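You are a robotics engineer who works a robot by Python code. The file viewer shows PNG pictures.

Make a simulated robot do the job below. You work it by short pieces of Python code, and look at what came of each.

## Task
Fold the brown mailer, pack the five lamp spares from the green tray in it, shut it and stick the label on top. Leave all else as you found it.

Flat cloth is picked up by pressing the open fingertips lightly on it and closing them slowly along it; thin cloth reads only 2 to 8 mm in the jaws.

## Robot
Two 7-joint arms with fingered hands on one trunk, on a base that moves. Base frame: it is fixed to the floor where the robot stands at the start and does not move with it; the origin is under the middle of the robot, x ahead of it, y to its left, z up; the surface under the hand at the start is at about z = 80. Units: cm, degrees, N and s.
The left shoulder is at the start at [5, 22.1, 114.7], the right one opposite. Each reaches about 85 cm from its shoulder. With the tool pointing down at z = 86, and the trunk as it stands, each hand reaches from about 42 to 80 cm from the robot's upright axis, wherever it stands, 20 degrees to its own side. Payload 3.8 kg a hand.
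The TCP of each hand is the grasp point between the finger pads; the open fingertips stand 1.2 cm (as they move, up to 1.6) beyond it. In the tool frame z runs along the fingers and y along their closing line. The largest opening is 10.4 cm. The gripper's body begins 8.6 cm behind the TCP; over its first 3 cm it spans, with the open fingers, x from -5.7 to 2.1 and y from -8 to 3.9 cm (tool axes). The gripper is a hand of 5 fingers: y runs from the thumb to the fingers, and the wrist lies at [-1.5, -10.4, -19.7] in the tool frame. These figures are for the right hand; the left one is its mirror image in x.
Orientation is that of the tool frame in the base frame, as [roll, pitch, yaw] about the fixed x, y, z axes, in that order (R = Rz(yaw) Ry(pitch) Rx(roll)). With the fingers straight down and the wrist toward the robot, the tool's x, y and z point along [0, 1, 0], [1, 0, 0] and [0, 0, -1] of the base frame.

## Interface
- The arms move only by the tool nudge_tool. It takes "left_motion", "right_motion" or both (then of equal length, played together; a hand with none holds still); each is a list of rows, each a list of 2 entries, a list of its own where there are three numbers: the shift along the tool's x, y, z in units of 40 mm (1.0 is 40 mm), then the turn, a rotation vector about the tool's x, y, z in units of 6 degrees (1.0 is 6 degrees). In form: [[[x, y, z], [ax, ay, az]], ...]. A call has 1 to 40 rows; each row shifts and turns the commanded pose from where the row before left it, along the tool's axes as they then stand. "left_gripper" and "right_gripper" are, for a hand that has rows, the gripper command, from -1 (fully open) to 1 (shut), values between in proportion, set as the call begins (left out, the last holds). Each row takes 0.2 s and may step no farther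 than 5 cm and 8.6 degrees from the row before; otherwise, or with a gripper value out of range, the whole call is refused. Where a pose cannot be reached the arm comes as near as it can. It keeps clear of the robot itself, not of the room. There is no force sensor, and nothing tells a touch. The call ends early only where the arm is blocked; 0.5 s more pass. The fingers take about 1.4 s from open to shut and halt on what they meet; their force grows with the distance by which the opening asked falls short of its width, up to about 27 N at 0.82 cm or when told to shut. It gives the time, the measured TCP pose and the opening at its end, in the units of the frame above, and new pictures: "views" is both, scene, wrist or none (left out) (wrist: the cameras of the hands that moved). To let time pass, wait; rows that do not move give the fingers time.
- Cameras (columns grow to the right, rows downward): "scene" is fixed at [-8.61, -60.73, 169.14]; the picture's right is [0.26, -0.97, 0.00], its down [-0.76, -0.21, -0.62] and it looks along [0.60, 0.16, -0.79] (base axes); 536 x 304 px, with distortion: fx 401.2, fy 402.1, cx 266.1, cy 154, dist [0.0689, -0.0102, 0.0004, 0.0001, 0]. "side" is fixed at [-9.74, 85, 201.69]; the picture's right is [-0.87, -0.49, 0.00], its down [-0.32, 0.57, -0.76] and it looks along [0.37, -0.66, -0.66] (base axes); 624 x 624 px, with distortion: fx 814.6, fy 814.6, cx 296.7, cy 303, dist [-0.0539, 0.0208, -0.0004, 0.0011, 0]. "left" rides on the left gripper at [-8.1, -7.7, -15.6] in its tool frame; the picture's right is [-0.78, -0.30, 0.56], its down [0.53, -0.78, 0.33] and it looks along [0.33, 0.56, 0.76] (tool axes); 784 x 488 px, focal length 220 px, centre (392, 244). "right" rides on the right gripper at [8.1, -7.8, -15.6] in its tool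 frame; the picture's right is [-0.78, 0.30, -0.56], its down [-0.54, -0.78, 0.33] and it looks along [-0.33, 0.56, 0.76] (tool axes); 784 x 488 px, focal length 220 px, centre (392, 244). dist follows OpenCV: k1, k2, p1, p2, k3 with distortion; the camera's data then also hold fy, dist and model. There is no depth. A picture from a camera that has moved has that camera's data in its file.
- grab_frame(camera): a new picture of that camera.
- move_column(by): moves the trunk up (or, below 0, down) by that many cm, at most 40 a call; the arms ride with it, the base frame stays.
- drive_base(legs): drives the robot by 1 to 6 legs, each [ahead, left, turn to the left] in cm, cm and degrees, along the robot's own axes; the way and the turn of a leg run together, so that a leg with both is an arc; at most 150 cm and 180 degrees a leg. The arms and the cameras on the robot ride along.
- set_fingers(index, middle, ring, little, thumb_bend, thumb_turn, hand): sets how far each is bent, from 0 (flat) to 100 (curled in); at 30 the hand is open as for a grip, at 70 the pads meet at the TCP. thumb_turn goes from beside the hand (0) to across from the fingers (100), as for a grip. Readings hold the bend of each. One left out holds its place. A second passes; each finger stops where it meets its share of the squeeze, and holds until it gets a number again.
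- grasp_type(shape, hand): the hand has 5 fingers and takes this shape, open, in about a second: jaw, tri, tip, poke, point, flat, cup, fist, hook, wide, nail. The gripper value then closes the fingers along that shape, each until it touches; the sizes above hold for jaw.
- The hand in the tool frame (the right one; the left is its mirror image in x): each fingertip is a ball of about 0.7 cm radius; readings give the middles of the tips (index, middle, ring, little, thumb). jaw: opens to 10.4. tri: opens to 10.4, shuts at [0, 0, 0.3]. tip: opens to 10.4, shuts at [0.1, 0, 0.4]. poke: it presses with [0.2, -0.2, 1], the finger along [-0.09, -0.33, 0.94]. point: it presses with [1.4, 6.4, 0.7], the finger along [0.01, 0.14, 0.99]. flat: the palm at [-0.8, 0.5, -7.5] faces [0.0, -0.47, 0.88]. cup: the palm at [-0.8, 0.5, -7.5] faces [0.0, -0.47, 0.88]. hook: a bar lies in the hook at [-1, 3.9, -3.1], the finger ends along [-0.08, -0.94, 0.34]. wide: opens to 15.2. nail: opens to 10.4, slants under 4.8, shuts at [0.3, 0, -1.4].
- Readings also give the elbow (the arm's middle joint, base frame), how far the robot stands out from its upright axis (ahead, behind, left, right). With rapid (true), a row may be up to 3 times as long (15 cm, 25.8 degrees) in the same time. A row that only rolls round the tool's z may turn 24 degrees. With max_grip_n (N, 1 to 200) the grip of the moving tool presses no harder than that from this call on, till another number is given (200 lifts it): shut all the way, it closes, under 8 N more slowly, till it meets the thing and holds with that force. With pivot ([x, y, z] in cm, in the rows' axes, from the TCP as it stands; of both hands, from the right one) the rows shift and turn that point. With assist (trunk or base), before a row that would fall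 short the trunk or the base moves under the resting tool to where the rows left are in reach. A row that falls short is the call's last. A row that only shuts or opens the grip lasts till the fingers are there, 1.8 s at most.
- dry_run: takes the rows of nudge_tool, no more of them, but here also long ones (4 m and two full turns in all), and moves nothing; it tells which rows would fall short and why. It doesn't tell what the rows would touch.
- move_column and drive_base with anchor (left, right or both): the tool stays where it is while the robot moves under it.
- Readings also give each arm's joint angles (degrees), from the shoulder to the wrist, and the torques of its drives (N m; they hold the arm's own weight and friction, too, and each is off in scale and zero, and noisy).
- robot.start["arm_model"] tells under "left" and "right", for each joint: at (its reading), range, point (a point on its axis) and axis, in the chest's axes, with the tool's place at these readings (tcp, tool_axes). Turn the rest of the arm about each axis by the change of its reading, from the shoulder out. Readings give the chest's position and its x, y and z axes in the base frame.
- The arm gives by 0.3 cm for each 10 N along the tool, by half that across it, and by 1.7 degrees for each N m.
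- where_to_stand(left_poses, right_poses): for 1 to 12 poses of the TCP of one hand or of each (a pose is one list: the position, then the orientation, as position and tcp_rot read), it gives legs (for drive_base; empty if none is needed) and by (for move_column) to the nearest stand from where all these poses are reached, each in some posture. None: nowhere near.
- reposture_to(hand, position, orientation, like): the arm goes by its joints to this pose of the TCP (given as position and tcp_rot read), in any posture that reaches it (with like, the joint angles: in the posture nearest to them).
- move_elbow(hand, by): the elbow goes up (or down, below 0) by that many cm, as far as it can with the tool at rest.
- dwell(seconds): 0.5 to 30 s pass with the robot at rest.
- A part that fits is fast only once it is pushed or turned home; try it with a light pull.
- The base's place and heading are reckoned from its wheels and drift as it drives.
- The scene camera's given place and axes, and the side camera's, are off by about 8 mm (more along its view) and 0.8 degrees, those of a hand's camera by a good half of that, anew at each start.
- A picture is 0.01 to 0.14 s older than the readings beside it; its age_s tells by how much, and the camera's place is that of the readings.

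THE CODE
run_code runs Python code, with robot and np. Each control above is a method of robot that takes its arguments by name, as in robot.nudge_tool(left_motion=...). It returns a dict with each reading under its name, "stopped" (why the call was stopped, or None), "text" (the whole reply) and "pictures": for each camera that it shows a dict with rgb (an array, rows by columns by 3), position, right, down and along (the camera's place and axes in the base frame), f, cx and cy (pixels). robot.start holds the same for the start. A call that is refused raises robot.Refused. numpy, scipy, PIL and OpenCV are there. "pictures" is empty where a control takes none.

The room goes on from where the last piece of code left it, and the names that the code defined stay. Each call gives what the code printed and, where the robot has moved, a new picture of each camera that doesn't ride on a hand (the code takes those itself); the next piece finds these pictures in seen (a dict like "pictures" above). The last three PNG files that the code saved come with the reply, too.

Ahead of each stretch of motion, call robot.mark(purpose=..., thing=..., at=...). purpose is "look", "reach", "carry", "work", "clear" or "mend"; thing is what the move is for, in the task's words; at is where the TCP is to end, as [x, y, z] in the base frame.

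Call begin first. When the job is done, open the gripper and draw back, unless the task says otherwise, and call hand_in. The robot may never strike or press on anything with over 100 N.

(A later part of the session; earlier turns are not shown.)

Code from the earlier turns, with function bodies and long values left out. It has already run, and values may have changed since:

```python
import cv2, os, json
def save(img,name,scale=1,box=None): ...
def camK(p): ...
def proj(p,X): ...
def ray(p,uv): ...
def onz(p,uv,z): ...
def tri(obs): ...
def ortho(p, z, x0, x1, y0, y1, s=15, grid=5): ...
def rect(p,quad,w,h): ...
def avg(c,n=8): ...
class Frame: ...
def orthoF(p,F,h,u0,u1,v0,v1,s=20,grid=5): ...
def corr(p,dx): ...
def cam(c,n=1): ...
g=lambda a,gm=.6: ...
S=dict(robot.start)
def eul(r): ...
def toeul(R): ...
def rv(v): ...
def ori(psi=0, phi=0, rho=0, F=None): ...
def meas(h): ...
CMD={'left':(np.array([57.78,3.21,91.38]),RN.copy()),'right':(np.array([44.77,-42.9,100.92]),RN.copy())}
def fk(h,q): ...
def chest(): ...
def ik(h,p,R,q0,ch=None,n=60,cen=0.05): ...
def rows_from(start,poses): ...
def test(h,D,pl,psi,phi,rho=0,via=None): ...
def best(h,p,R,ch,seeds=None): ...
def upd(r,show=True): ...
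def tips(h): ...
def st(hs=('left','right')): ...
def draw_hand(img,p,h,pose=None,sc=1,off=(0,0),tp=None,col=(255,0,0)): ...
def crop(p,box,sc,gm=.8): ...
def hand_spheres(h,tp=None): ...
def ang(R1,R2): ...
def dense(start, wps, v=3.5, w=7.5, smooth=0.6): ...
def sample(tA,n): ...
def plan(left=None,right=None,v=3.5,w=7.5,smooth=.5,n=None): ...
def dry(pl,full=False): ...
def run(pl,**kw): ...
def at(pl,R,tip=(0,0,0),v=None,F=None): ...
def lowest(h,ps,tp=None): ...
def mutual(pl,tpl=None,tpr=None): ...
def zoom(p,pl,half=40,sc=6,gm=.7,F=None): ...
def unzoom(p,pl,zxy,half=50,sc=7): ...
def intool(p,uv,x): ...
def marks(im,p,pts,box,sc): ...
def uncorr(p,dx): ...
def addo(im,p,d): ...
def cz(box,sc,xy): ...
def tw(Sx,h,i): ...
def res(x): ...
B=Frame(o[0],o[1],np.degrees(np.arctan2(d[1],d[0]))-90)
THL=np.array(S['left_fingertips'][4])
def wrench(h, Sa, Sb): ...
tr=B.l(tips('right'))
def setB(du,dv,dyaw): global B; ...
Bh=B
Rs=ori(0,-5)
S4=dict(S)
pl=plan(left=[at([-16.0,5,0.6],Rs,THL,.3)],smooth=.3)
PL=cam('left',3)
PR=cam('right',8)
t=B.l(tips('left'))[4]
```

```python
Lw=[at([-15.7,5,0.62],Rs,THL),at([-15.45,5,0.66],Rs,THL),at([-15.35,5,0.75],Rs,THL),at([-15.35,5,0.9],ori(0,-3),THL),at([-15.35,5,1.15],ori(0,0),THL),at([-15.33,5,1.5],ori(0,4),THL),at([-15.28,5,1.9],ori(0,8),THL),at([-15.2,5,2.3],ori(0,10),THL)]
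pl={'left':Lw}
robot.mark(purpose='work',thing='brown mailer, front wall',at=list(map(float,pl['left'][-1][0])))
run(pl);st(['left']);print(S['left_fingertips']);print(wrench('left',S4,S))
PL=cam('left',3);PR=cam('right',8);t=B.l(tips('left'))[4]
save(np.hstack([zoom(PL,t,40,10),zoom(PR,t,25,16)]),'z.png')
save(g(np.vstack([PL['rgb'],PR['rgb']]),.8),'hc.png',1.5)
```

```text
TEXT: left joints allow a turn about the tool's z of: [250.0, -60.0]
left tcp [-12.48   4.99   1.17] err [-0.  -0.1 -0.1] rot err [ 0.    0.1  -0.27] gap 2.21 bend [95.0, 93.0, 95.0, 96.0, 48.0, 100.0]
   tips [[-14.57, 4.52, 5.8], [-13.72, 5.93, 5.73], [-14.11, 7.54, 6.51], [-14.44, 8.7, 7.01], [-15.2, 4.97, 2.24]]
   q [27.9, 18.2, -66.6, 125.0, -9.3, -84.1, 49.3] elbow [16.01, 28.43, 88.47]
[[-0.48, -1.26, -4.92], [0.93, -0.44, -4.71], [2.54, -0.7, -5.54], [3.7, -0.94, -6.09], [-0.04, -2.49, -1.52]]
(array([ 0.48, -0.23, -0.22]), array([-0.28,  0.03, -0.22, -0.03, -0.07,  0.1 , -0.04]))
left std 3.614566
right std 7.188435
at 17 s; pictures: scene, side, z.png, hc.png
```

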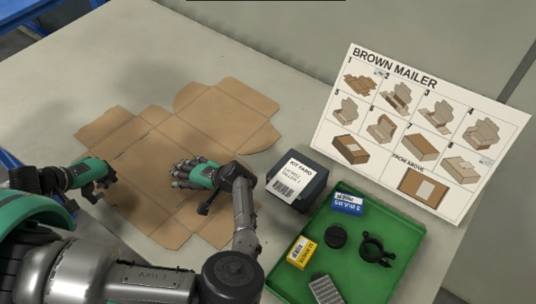

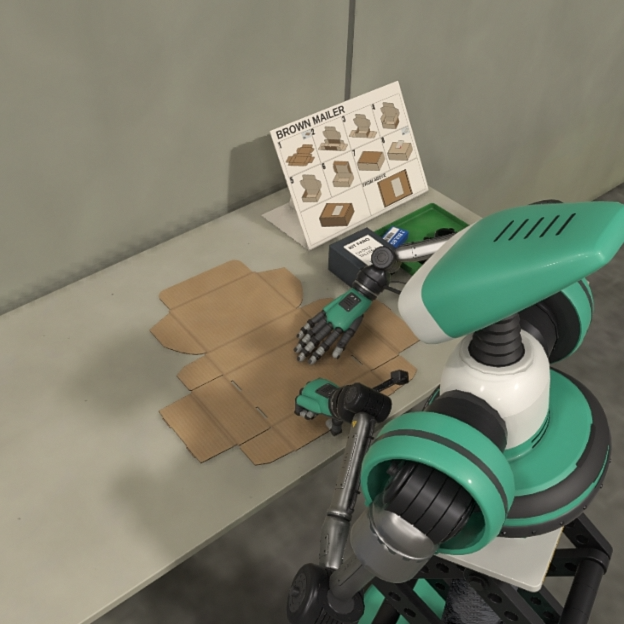

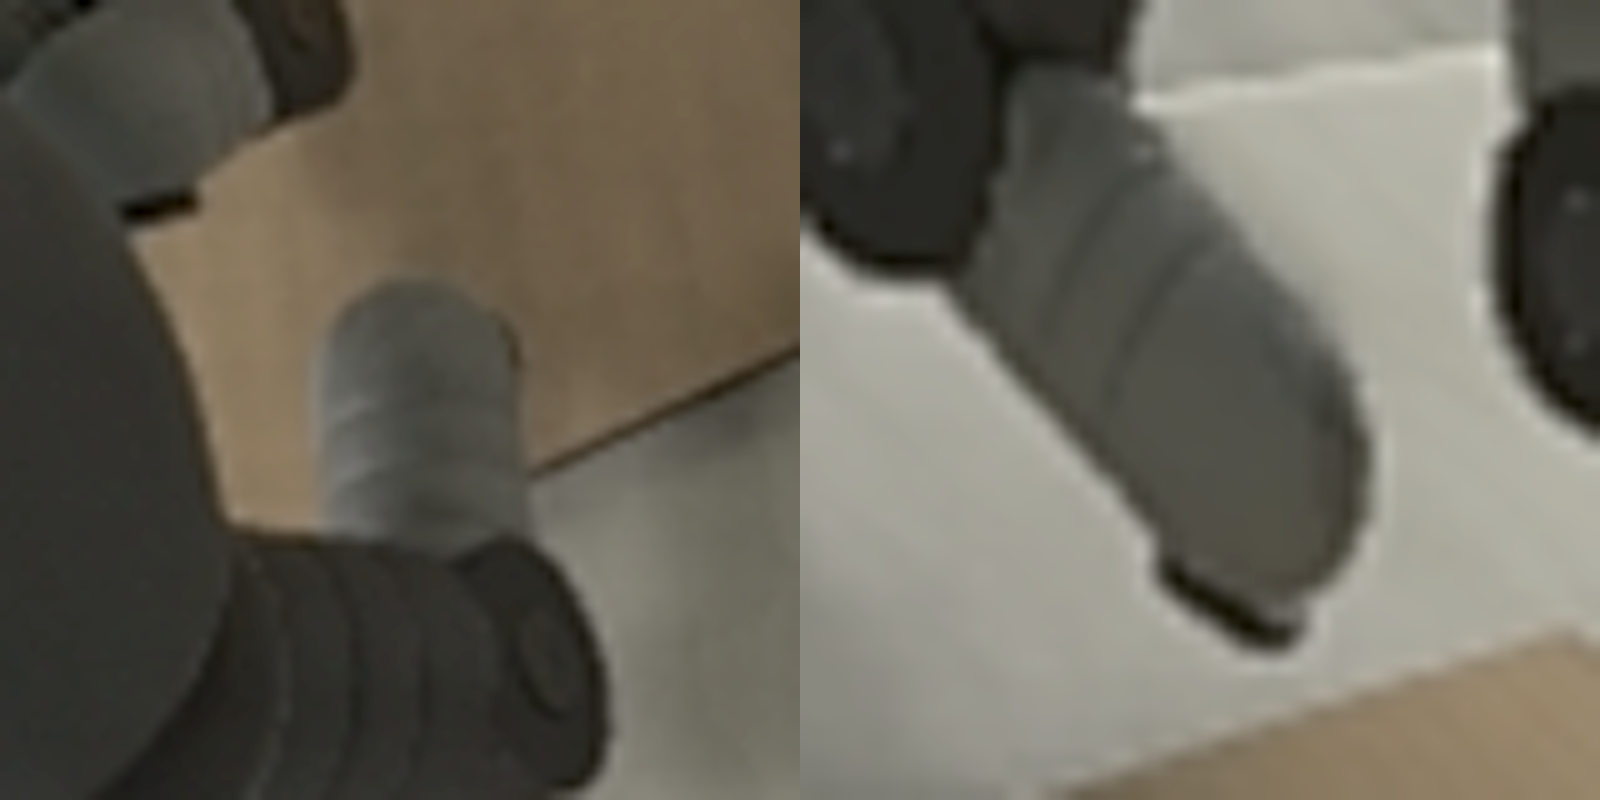

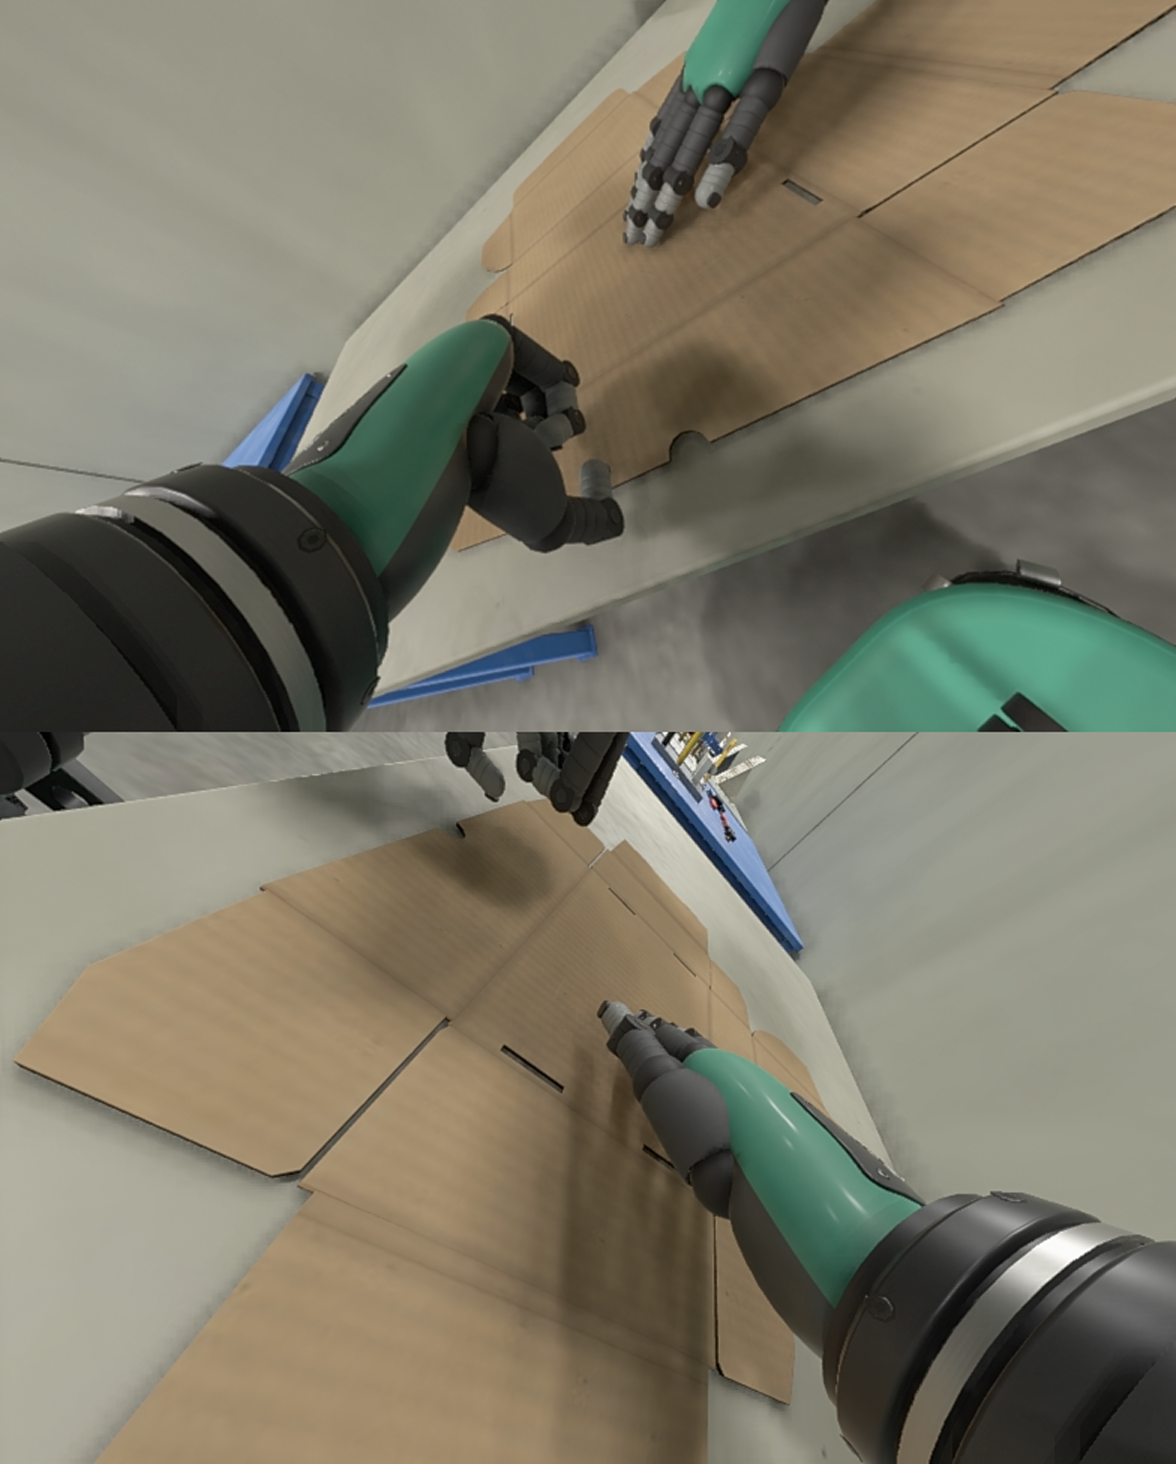

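```python
T=Bh
UB,VB,VE,HW=8.42,12.75,12.55,7.5
def Rax(ax,a): return rv(np.array(ax,float)*a)
def box_model(A):
    # angles in degrees: front, back, lid, tuck, eFL,eFR,eBL,eBR, sL,sR, iL,iR, dL,dR ; returns polygons in box frame
    a=lambda k:A.get(k,0.);H=0.2;out={}
    def hinge(M,p,ax,an):
        R=Rax(ax,an);p=np.array(p,float);return (M[0]@R,M[0]@(p-R@p)+M[1])
    I=(np.eye(3),np.zeros(3))
    def add(n,M,pts): out[n]=np.c_[np.array(pts,float),np.full(len(pts),H)]@M[0].T+M[1];out['_'+n]=M
    add('base',I,[(-UB,-VB),(UB,-VB),(UB,VB),(-UB,VB)])
    Mf=hinge(I,(-UB,0,.1),(0,1,0),a('front'));add('front',Mf,[(-UB,-VE),(-UB,VE),(-15.92,VE),(-15.92,-VE)])
    Mb=hinge(I,(UB,0,.1),(0,-1,0),a('back'));add('back',Mb,[(UB,-VE),(UB,VE),(15.92,VE),(15.92,-VE)])
    Ml=hinge(Mb,(15.92,0,.1),(0,-1,0),a('lid'));add('lid',Ml,[(15.92,-11.8),(15.92,11.8),(32.35,11.8),(32.35,-11.8)])
    Mt=hinge(Ml,(32.35,0,.1),(0,-1,0),a('tuck'));add('tuck',Mt,[(32.35,-11.3),(32.35,11.3),(37.3,11.3),(38.7,10.7),(39.25,9.3),(39.25,-9.3),(38.7,-10.7),(37.3,-11.3)])
    for s,k in((1,'L'),(-1,'R')):
        for u,M,f in((-1,Mf,'F'),(1,Mb,'B')):
            Me=hinge(M,(0,s*VE,.1),(s,0,0),a('e'+f+k))
            add('e'+f+k,Me,[(u*x,s*y) for x,y in[(8.75,VE),(8.75,20.2),(9.1,20.53),(14.15,20.53),(15.35,17.9),(15.72,VE)]])
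        Ms=hinge(I,(0,s*VB,.1),(s,0,0),a('s'+k));add('s'+k,Ms,[(-8.6,s*VB),(8.6,s*VB),(8.6,s*20.45),(-8.6,s*20.45)])
        Mr=hinge(Ms,(0,s*20.45,.1),(s,0,0),a('i'+k)/2);Mi=hinge(Mr,(0,s*21.1,.1),(s,0,0),a('i'+k)/2)
        add('i'+k,Mi,[(-8.15,s*21.1),(8.15,s*21.1),(7.8,s*28.38),(-7.8,s*28.38)])
        Md=hinge(Ml,(0,s*11.8,.1),(s,0,0),a('d'+k))
        add('d'+k,Md,[(x,s*y) for x,y in[(16.2,11.8),(16.5,13.2),(17.3,14.5),(18.5,15.5),(23.1,18.33),(29.45,18.33),(31.7,11.8)]])
        for u in(1,-1): add('slot%d%s'%(u,k),I,[(u*2.73,s*11.98),(u*6.2,s*11.98),(u*6.2,s*12.44),(u*2.73,s*12.44)])
    return out
A={}
def draw_box(im,p,A_=None,F=None,sc=1,off=(0,0),col=(0,255,0),only=None):
    for n,pts in box_model(A if A_ is None else A_).items():
        if n[0]=='_' or (only and n not in only):continue
        W=(F or B).w(pts)
        for a,b in zip(W,np.roll(W,-1,0)):
            L=a+(b-a)*np.linspace(0,1,9)[:,None];ok=(L-p['position'])@p['along']>2
            u=(proj(p,L)-off+.5)*sc
            for i in range(8):
                if ok[i] and ok[i+1] and np.abs(u[i:i+2]).max()<8000: cv2.line(im,tuple((u[i]*8).astype(int)),tuple((u[i+1]*8).astype(int)),col,1,cv2.LINE_AA,3)
    return im
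def view(p,box=None,sc=2,gm=.8,ov=True,**k):
    box=box or (0,0,p['rgb'].shape[1],p['rgb'].shape[0]);im=crop(p,box,sc,gm)
    return draw_box(im,p,sc=sc,off=box[:2],**k) if ov else im
save(orthoF(PR,T,0.2,-21,17,-26,16,s=30,grid=2),'b_right.png')
save(orthoF(PL,T,0.2,-21,17,-26,16,s=30,grid=2),'b_left.png')
```

```text
at 17 s; pictures: b_right.png, b_left.png
```

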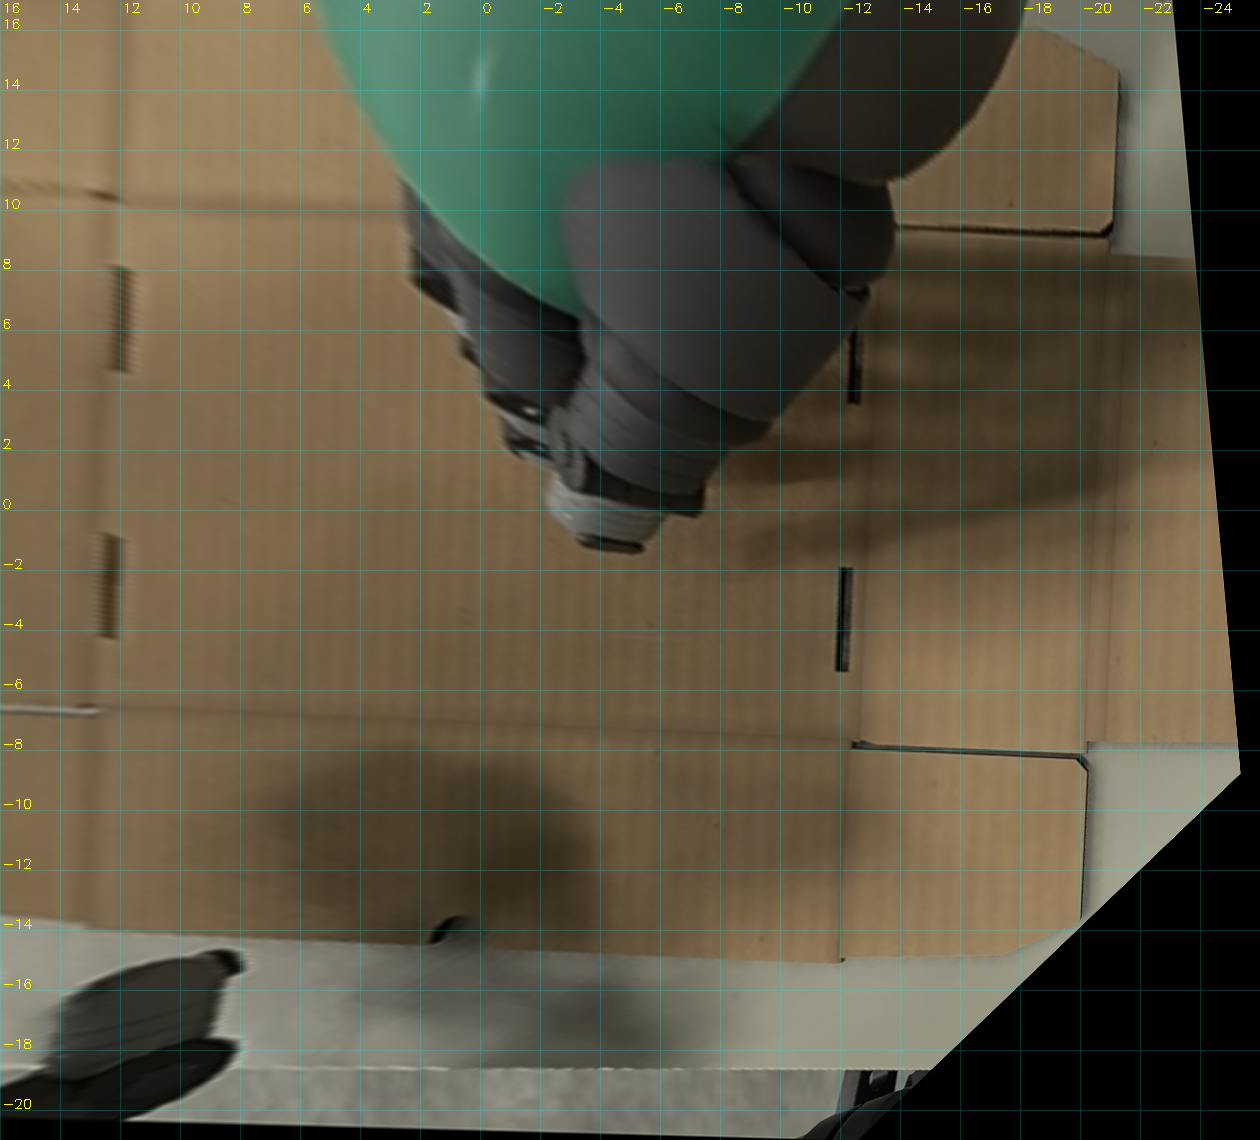

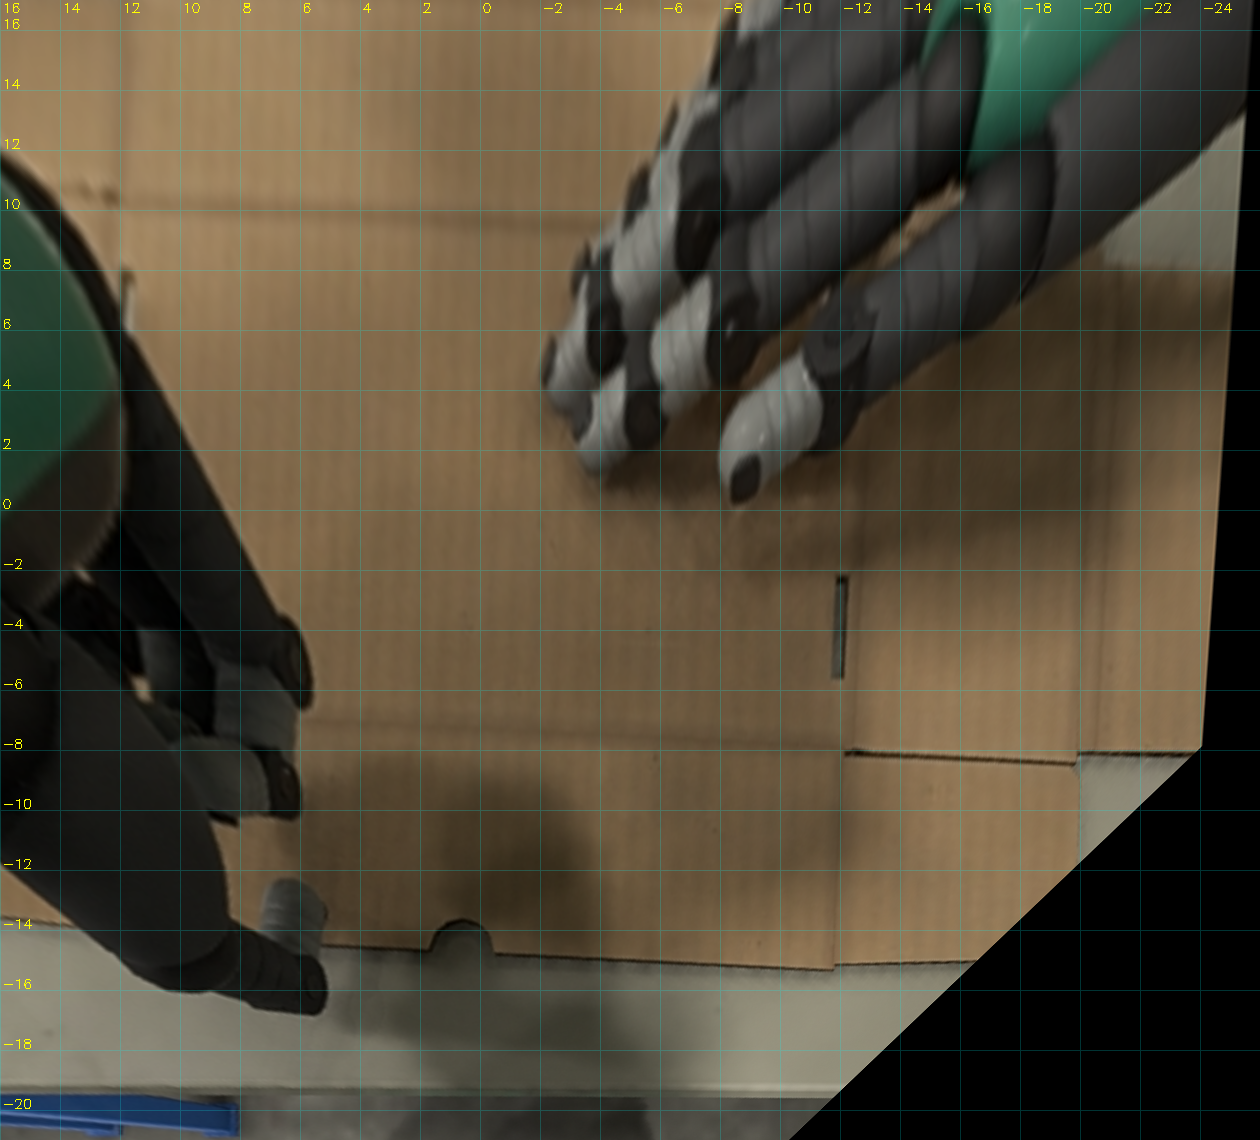

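```python
o=T.w([1.22,-0.05,0]);B=Frame(o[0],o[1],T.yaw-2.7)
o=T.w([-14.9,0,0]);Bt=Frame(o[0],o[1],T.yaw)
def carry(pose,F0,F1,v=None):
    p=F1.w(F0.l(pose[0]));R=F1.R@F0.R.T@pose[1]
    return (p,R) if v is None else (p,R,v)
def cat(*pls):
    hs=set(h for p in pls for h in p);out={h:[] for h in hs};last={h:CMD[h] for h in hs}
    for p in pls:
        n=len(next(iter(p.values())))
        for h in hs:
            out[h]+=p[h] if h in p else [last[h]]*n;last[h]=out[h][-1]
    return out
class After:
    # plan from the end of earlier plans
    def __init__(s,*pls): s.pls=pls
    def __enter__(s):
        s.old=dict(CMD)
        for p in s.pls:
            for h in p: CMD[h]=p[h][-1]
    def __exit__(s,*a): CMD.update(s.old)
Rd=ori(-15,10)
p1=plan(left=[at([-8,7.5,2.8],Rd,THL),at([-1.5,9,2.2],Rd,THL),at([-1,9,0.8],Rd,THL,.8)],right=[(CMD['right'][0]+[0,0,.6],CMD['right'][1])])
with After(p1): p2=plan(left=[carry(CMD['left'],B,Bt)],right=[carry(CMD['right'],B,Bt)],v=1.8,smooth=.8)
pl=cat(p1,p2);dry(pl);print(mutual(pl))
```

```text
22 rows: every row is in reach
(9.1, 11, 'index', 'middle')
at 17 s; pictures: scene, side
```

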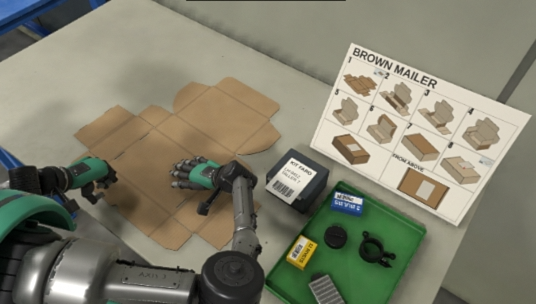

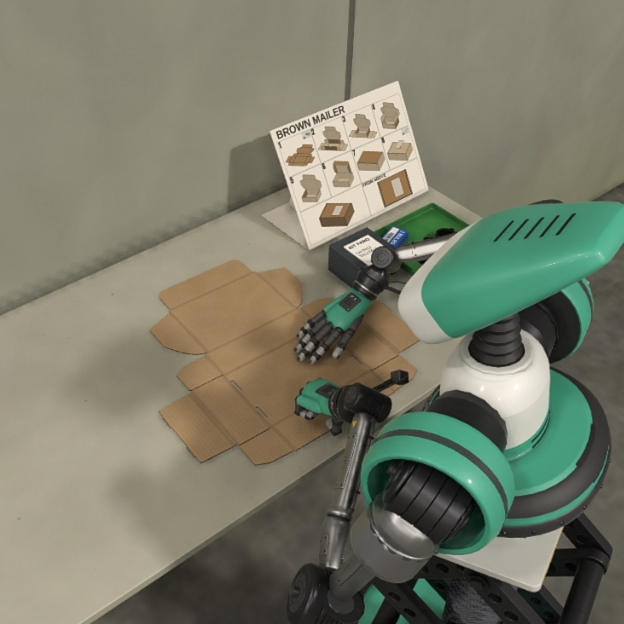

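```python
PS=cam('side');PC=cam('scene')
save(np.vstack([view(PR,F=Bt,sc=1.5,gm=.6),view(PL,F=Bt,sc=1.5,gm=.6)]),'hc.png')
save(view(PC,F=Bt,sc=2.5),'scene.png')
im=view(PS,F=Bt,sc=2,gm=.6)
for z in range(0,130,10):
    u=(proj(PS,[0,0,z])*2).astype(int);cv2.circle(im,tuple(u),4,(255,0,0),-1);cv2.putText(im,str(z),tuple(u),0,.6,(255,255,0),1)
save(im,'side.png')
print(T.l([0,0,80]))
```

```text
[-48.25  -0.74   0.  ]
at 17 s; pictures: hc.png, scene.png, side.png
```

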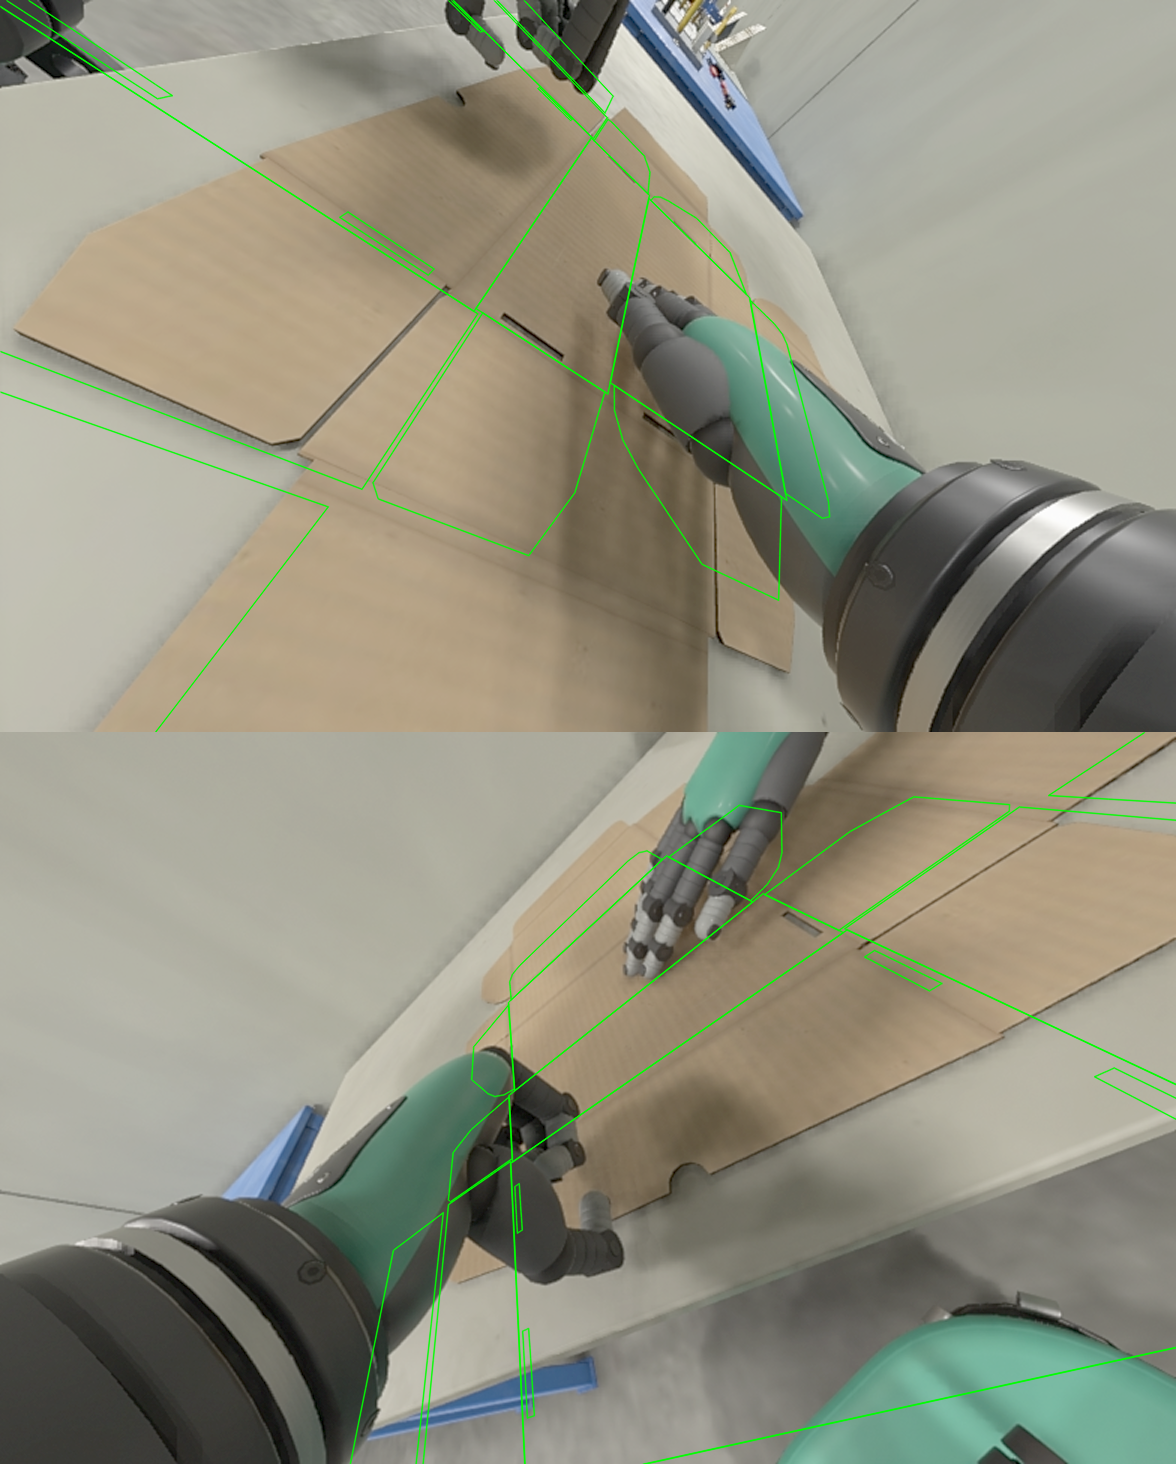

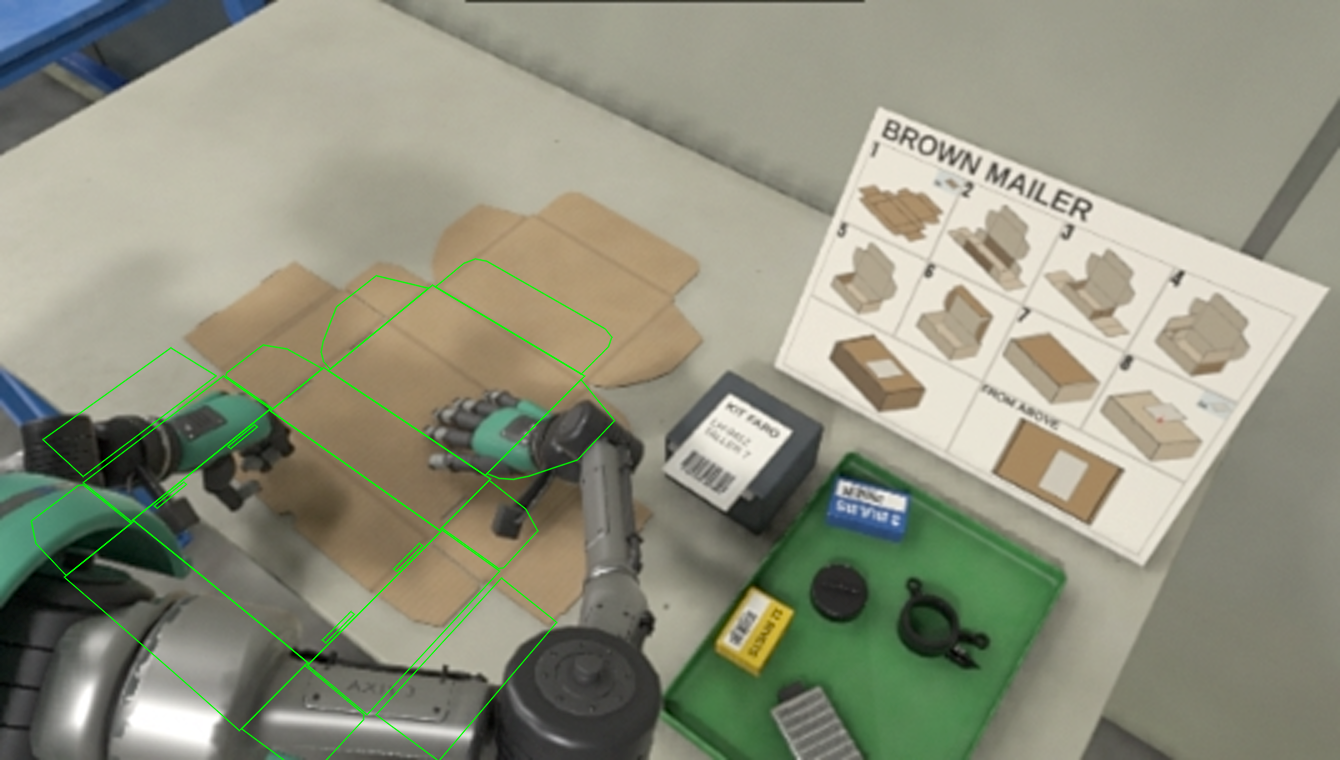

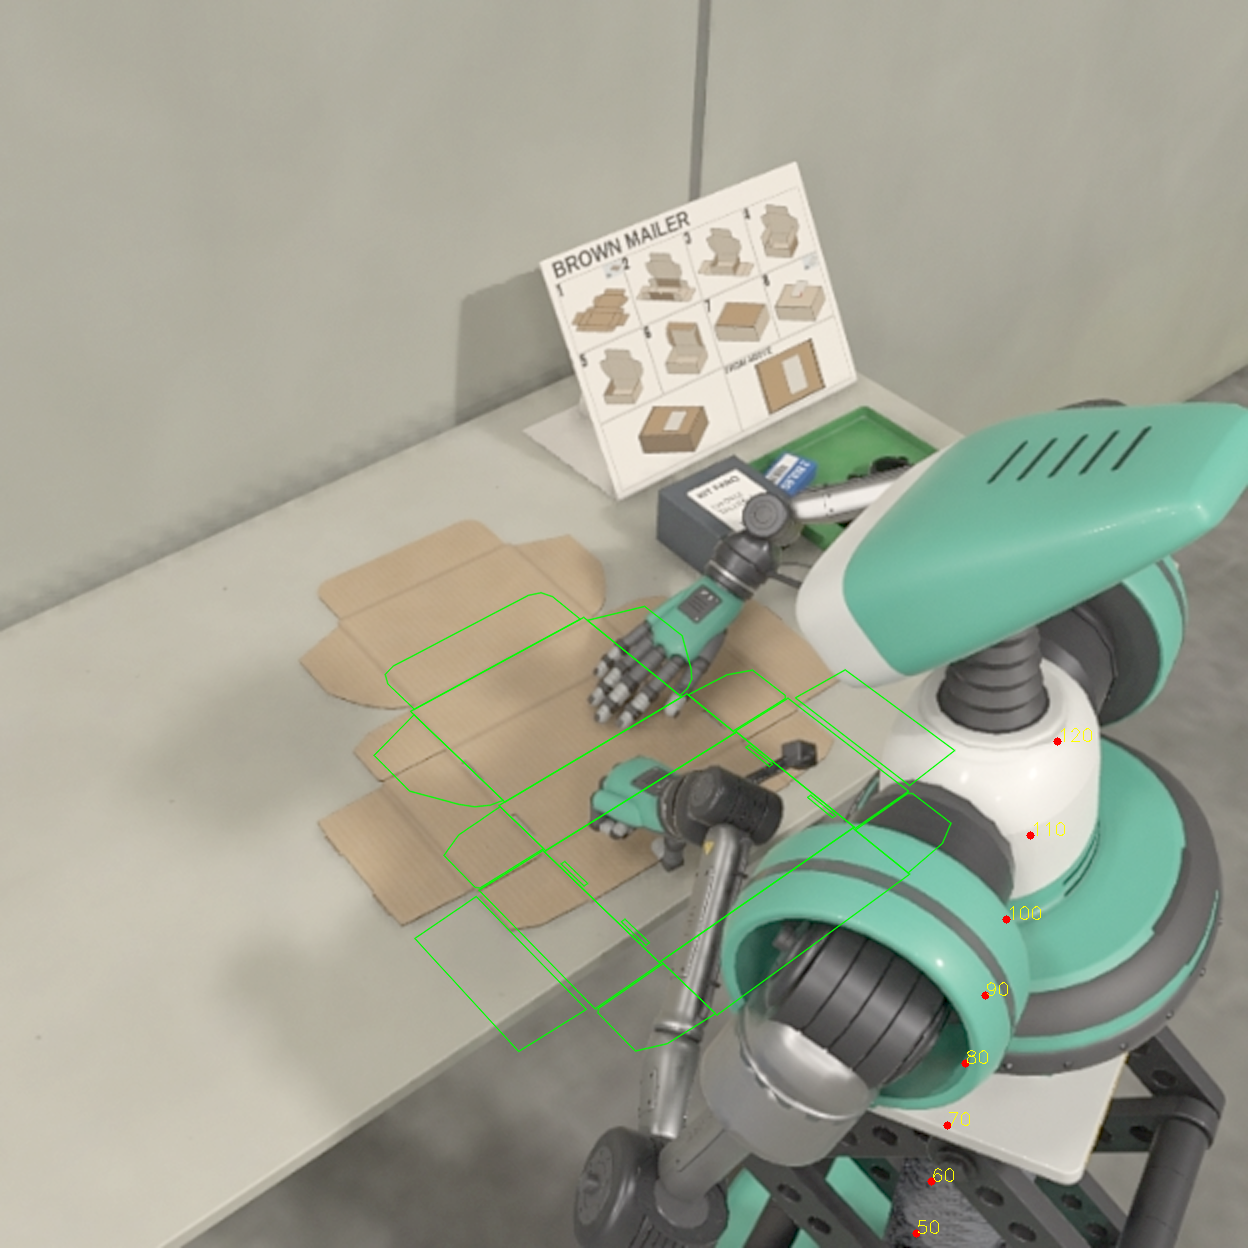

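```python
Bq=Frame(B.o[0],B.o[1],T.yaw+0.2)
with After(p1): p2=plan(left=[carry(CMD['left'],B,Bq)],right=[carry(CMD['right'],B,Bq)],v=.6,w=1.5,smooth=.3)
pl=cat(p1,p2)
robot.mark(purpose='reach',thing='brown mailer, base',at=list(map(float,pl['left'][-1][0])))
run(pl);B=Bq;st()
def base_pose():
    x,y,a=S['robot x, y, heading'];return Frame(x,y,a,0)
def drive(legs,anchor=None):
    F0=base_pose()
    r=robot.drive_base(legs=legs,**({'anchor':anchor} if anchor else {}));upd(r);F1=base_pose()
    for h in('left','right'):
        if anchor not in(h,'both'): CMD[h]=carry(CMD[h],F0,F1)
    print('base',S['robot x, y, heading'],'in T',T.l(np.r_[F1.o[:2],80]))
    return r
d=base_pose().R.T@(T.R@np.array([-16.0,0,0]));print(d)
robot.mark(purpose='carry',thing='brown mailer, to the table edge',at=list(map(float,CMD['left'][0]+T.R@np.array([-16.0,0,0]))))
r=drive([[float(d[0]),float(d[1]),0.]])
o=T.w([-14.6,0,0]);B=Frame(o[0],o[1],T.yaw);st()
PL=cam('left',3);PR=cam('right',8);PS=cam('side');PC=cam('scene')
save(np.vstack([view(PR,sc=1.5),view(PL,sc=1.5)]),'hc.png')
save(view(PS,(130,250,450,570),sc=4),'side.png')
```

```text
TEXT: left joints allow a turn about the tool's z of: [130.0, -80.0] | right joints allow a turn about the tool's z of: [30.0, -130.0]
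left tcp [ 1.62  8.35 -0.06] err [-0.03 -0.03  0.17] rot err [ 0.15  0.17 -0.27] gap 2.11 bend [95.0, 93.0, 95.0, 96.0, 49.0, 100.0]
   tips [[-0.51, 8.43, 4.57], [0.67, 9.56, 4.51], [0.71, 11.22, 5.28], [0.7, 12.43, 5.79], [-0.95, 8.97, 1.05]]
   q [44.3, 13.8, -58.3, 96.6, 18.1, -61.2, 27.5] elbow [23.48, 26.36, 92.24]
right tcp [  1.69 -13.21  -2.27] err [0.3  0.13 0.56] rot err [ 1.52 -0.33 -0.36] gap 0.01 bend [0.0, 1.0, 0.0, 1.0, 32.0, 0.0]
   tips [[0.03, -3.93, 1.19], [2.3, -2.9, 0.81], [4.61, -3.62, 1.2], [6.84, -5.9, 2.13], [-2.59, -8.29, 2.96]]
   q [41.1, 78.2, -56.7, 98.8, 121.4, -48.5, -76.5] elbow [11.04, -50.51, 108.56]
[-14.9    5.82   0.  ]
base [-14.85, 6.14, 0.2] in T [-64.32  -0.37   0.  ]
left tcp [ 1.28  8.36 -0.01] err [ 0.01 -0.33  0.22] rot err [ 0.15  0.17 -0.27] gap 2.15 bend [95.0, 93.0, 95.0, 96.0, 49.0, 100.0]
   tips [[-0.86, 8.43, 4.62], [0.32, 9.57, 4.56], [0.36, 11.23, 5.33], [0.34, 12.43, 5.84], [-1.38, 8.89, 1.08]]
   q [44.2, 13.9, -58.3, 96.8, 18.0, -61.2, 27.5] elbow [8.32, 32.86, 92.19]
right tcp [  1.17 -13.35  -2.43] err [ 0.08 -0.31  0.4 ] rot err [ 1.31 -0.13  0.04] gap 0.01 bend [0.0, 0.0, 0.0, 1.0, 32.0, 0.0]
   tips [[-0.57, -4.08, 1.0], [1.45, -2.86, 0.63], [3.99, -3.72, 0.99], [6.26, -5.97, 1.93], [-3.15, -8.46, 2.8]]
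   q [41.1, 78.2, -56.7, 98.8, 121.5, -48.8, -76.9] elbow [-3.96, -44.31, 108.55]
left std 1.5825664
right std 3.5638933
at 22 s; pictures: scene, side, hc.png, side.png
```

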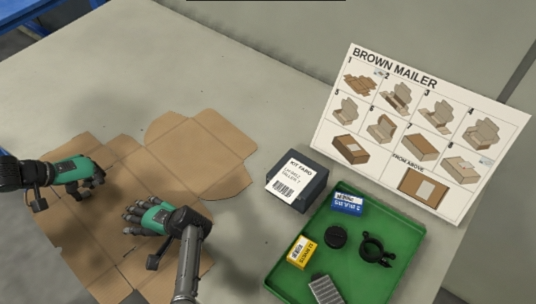

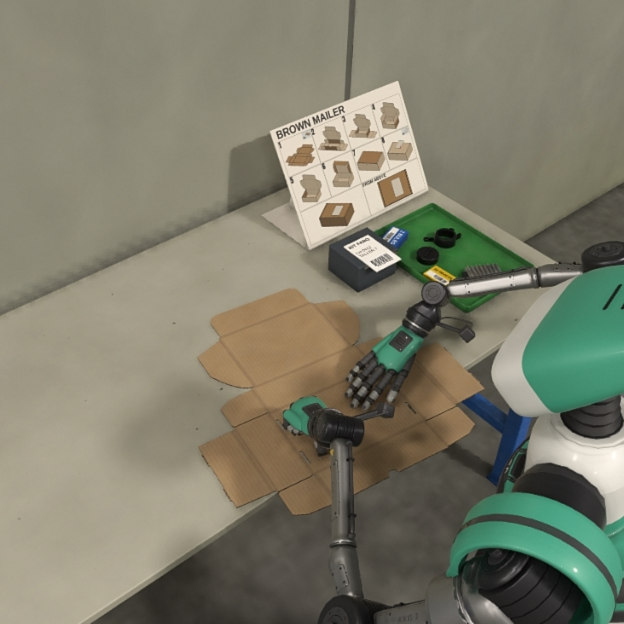

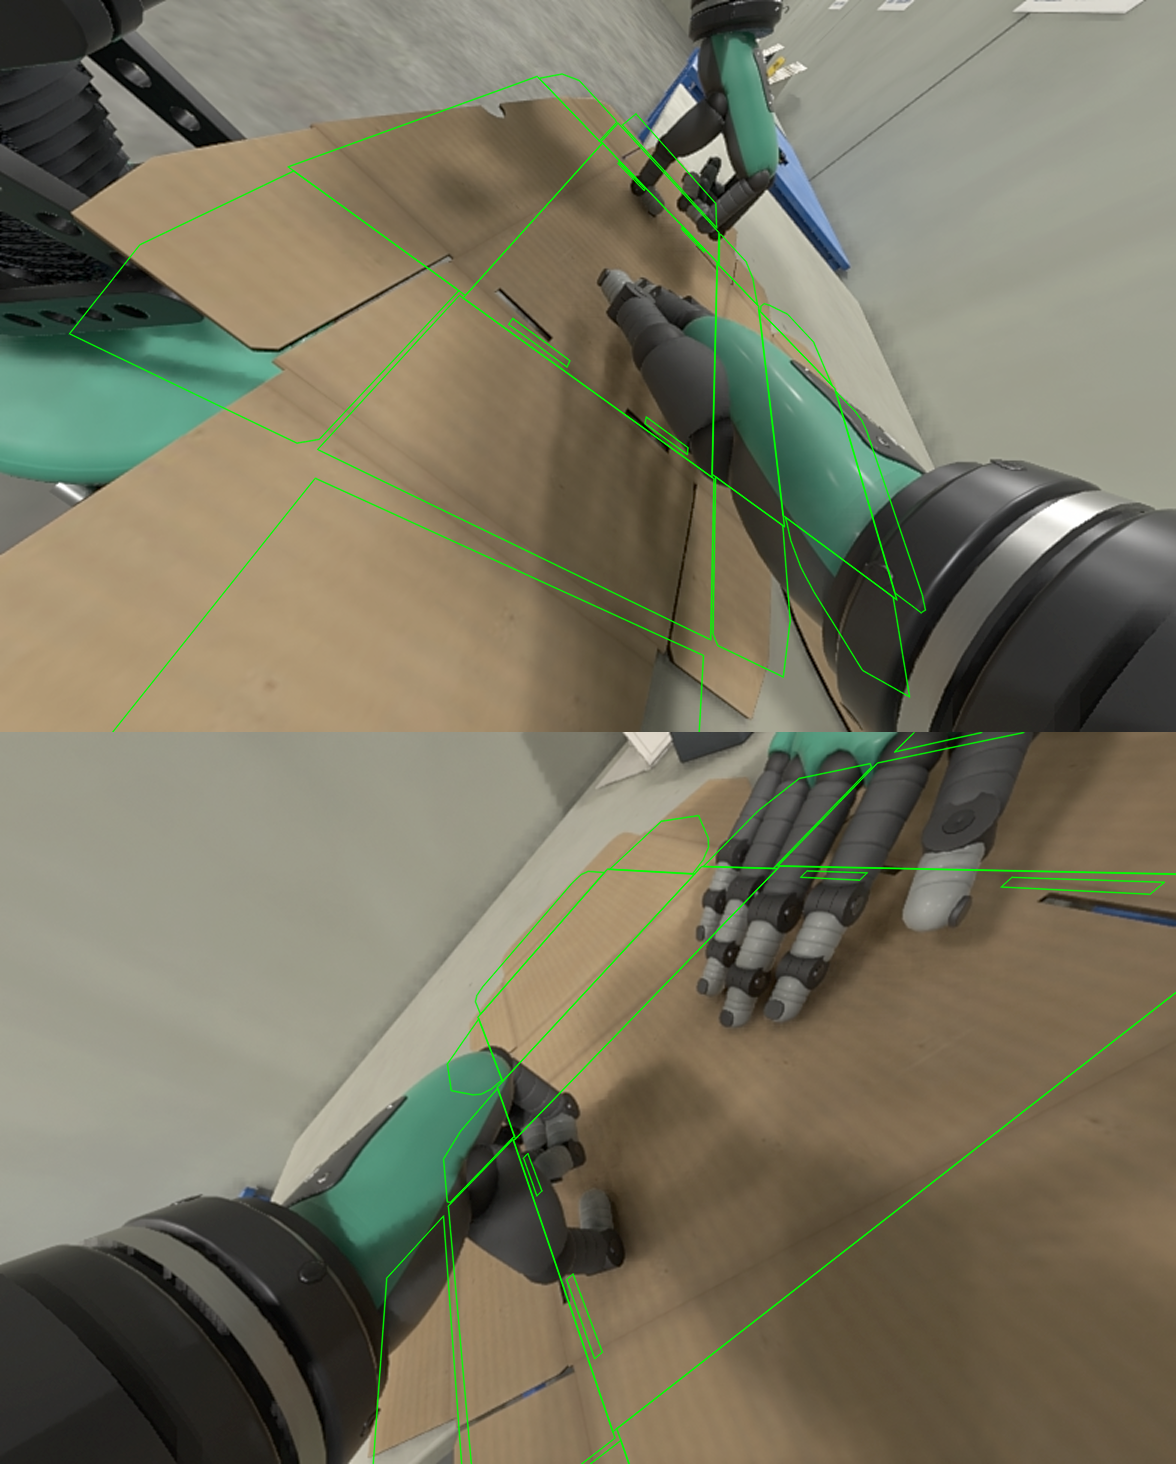

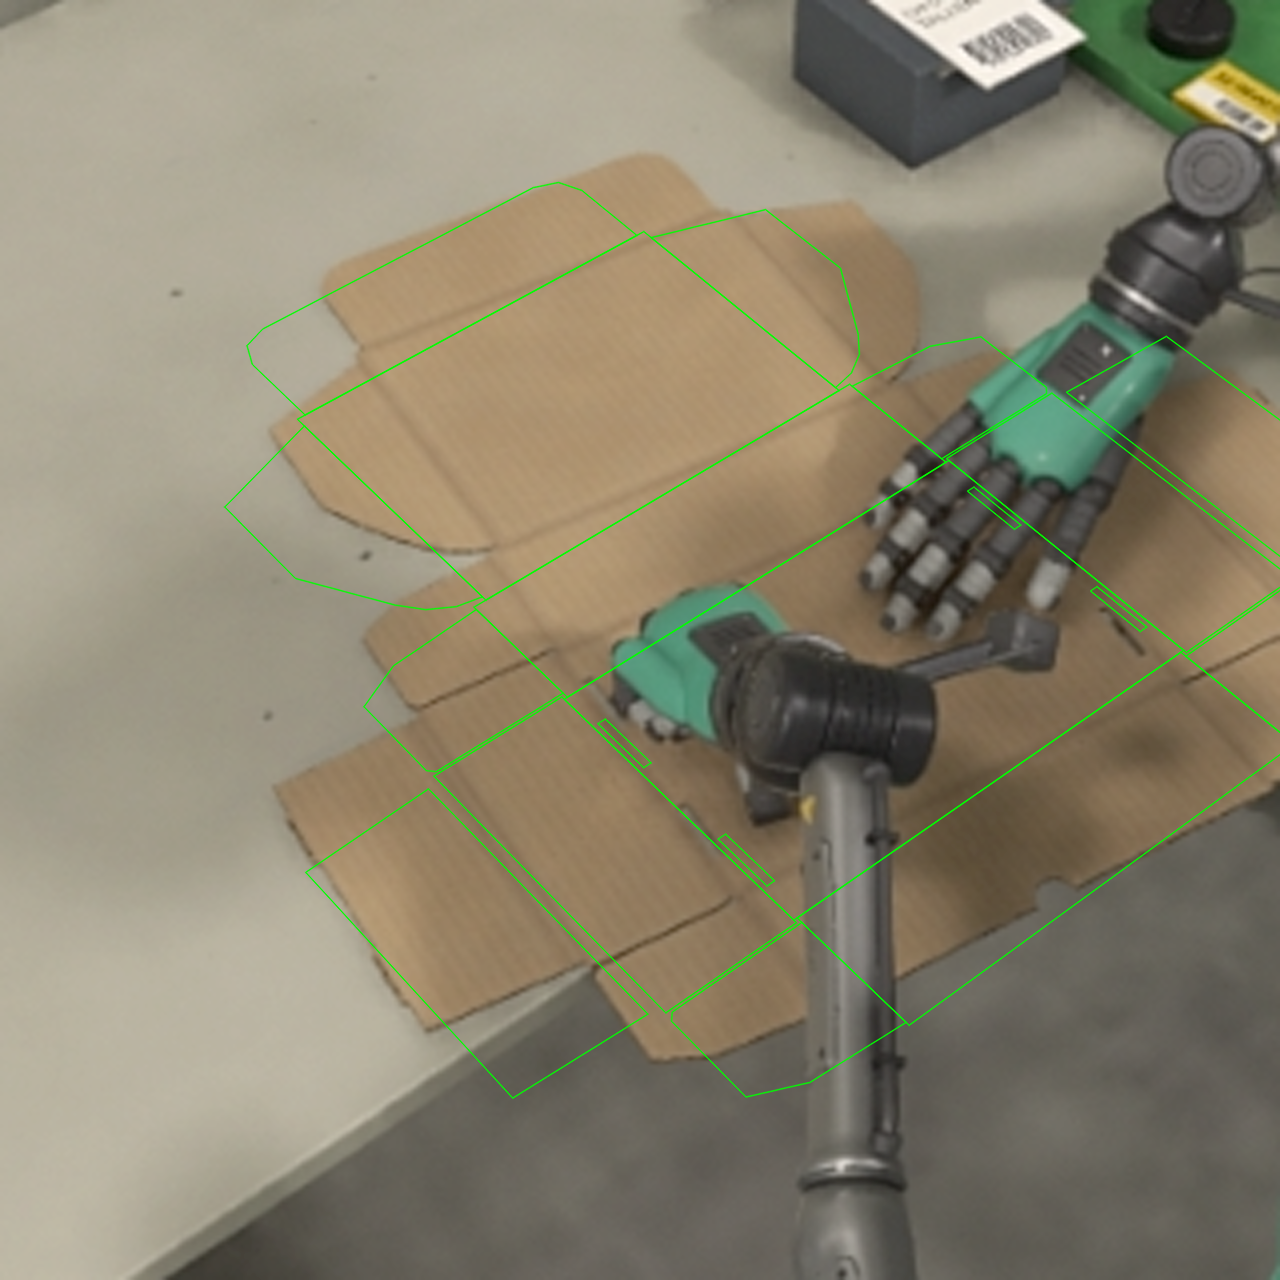

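```python
robot.mark(purpose='reach',thing='brown mailer, face it',at=list(map(float,CMD['left'][0])))
r=drive([[0.,0.,-21.3]],anchor='both');st()
PL=cam('left',3);PR=cam('right',8);PS=cam('side');PC=cam('scene')
save(orthoF(PR,T,0.2,-36,8,-30,22,s=25,grid=2),'b_right.png')
save(orthoF(PS,T,0.2,-36,28,-36,32,s=20,grid=2),'b_side.png')
```

```text
base [-15.15, 5.97, -21.3] in T [-64.53  -0.64   0.  ]
left tcp [1.33 8.52 0.07] err [ 0.06 -0.17  0.3 ] rot err [ 0.03  0.1  -0.47] gap 2.15 bend [95.0, 93.0, 95.0, 96.0, 49.0, 100.0]
   tips [[-0.81, 8.61, 4.7], [0.38, 9.75, 4.63], [0.42, 11.4, 5.41], [0.4, 12.61, 5.91], [-1.33, 9.06, 1.15]]
   q [30.8, 37.8, -44.5, 115.7, 14.8, -64.2, 40.1] elbow [14.38, 35.73, 93.15]
right tcp [  1.36 -13.12  -2.37] err [ 0.28 -0.09  0.46] rot err [ 1.71 -0.11  0.14] gap 0.01 bend [0.0, 0.0, 0.0, 1.0, 32.0, 0.0]
   tips [[-0.4, -3.88, 1.13], [1.89, -2.71, 0.81], [4.17, -3.51, 1.12], [6.44, -5.77, 2.03], [-2.96, -8.28, 2.89]]
   q [59.1, 41.9, -62.7, 78.7, 104.3, -66.0, -73.4] elbow [-7.11, -40.01, 101.04]
left std 0.6892537
right std 5.2199078
at 26 s; pictures: scene, side, b_right.png, b_side.png
```

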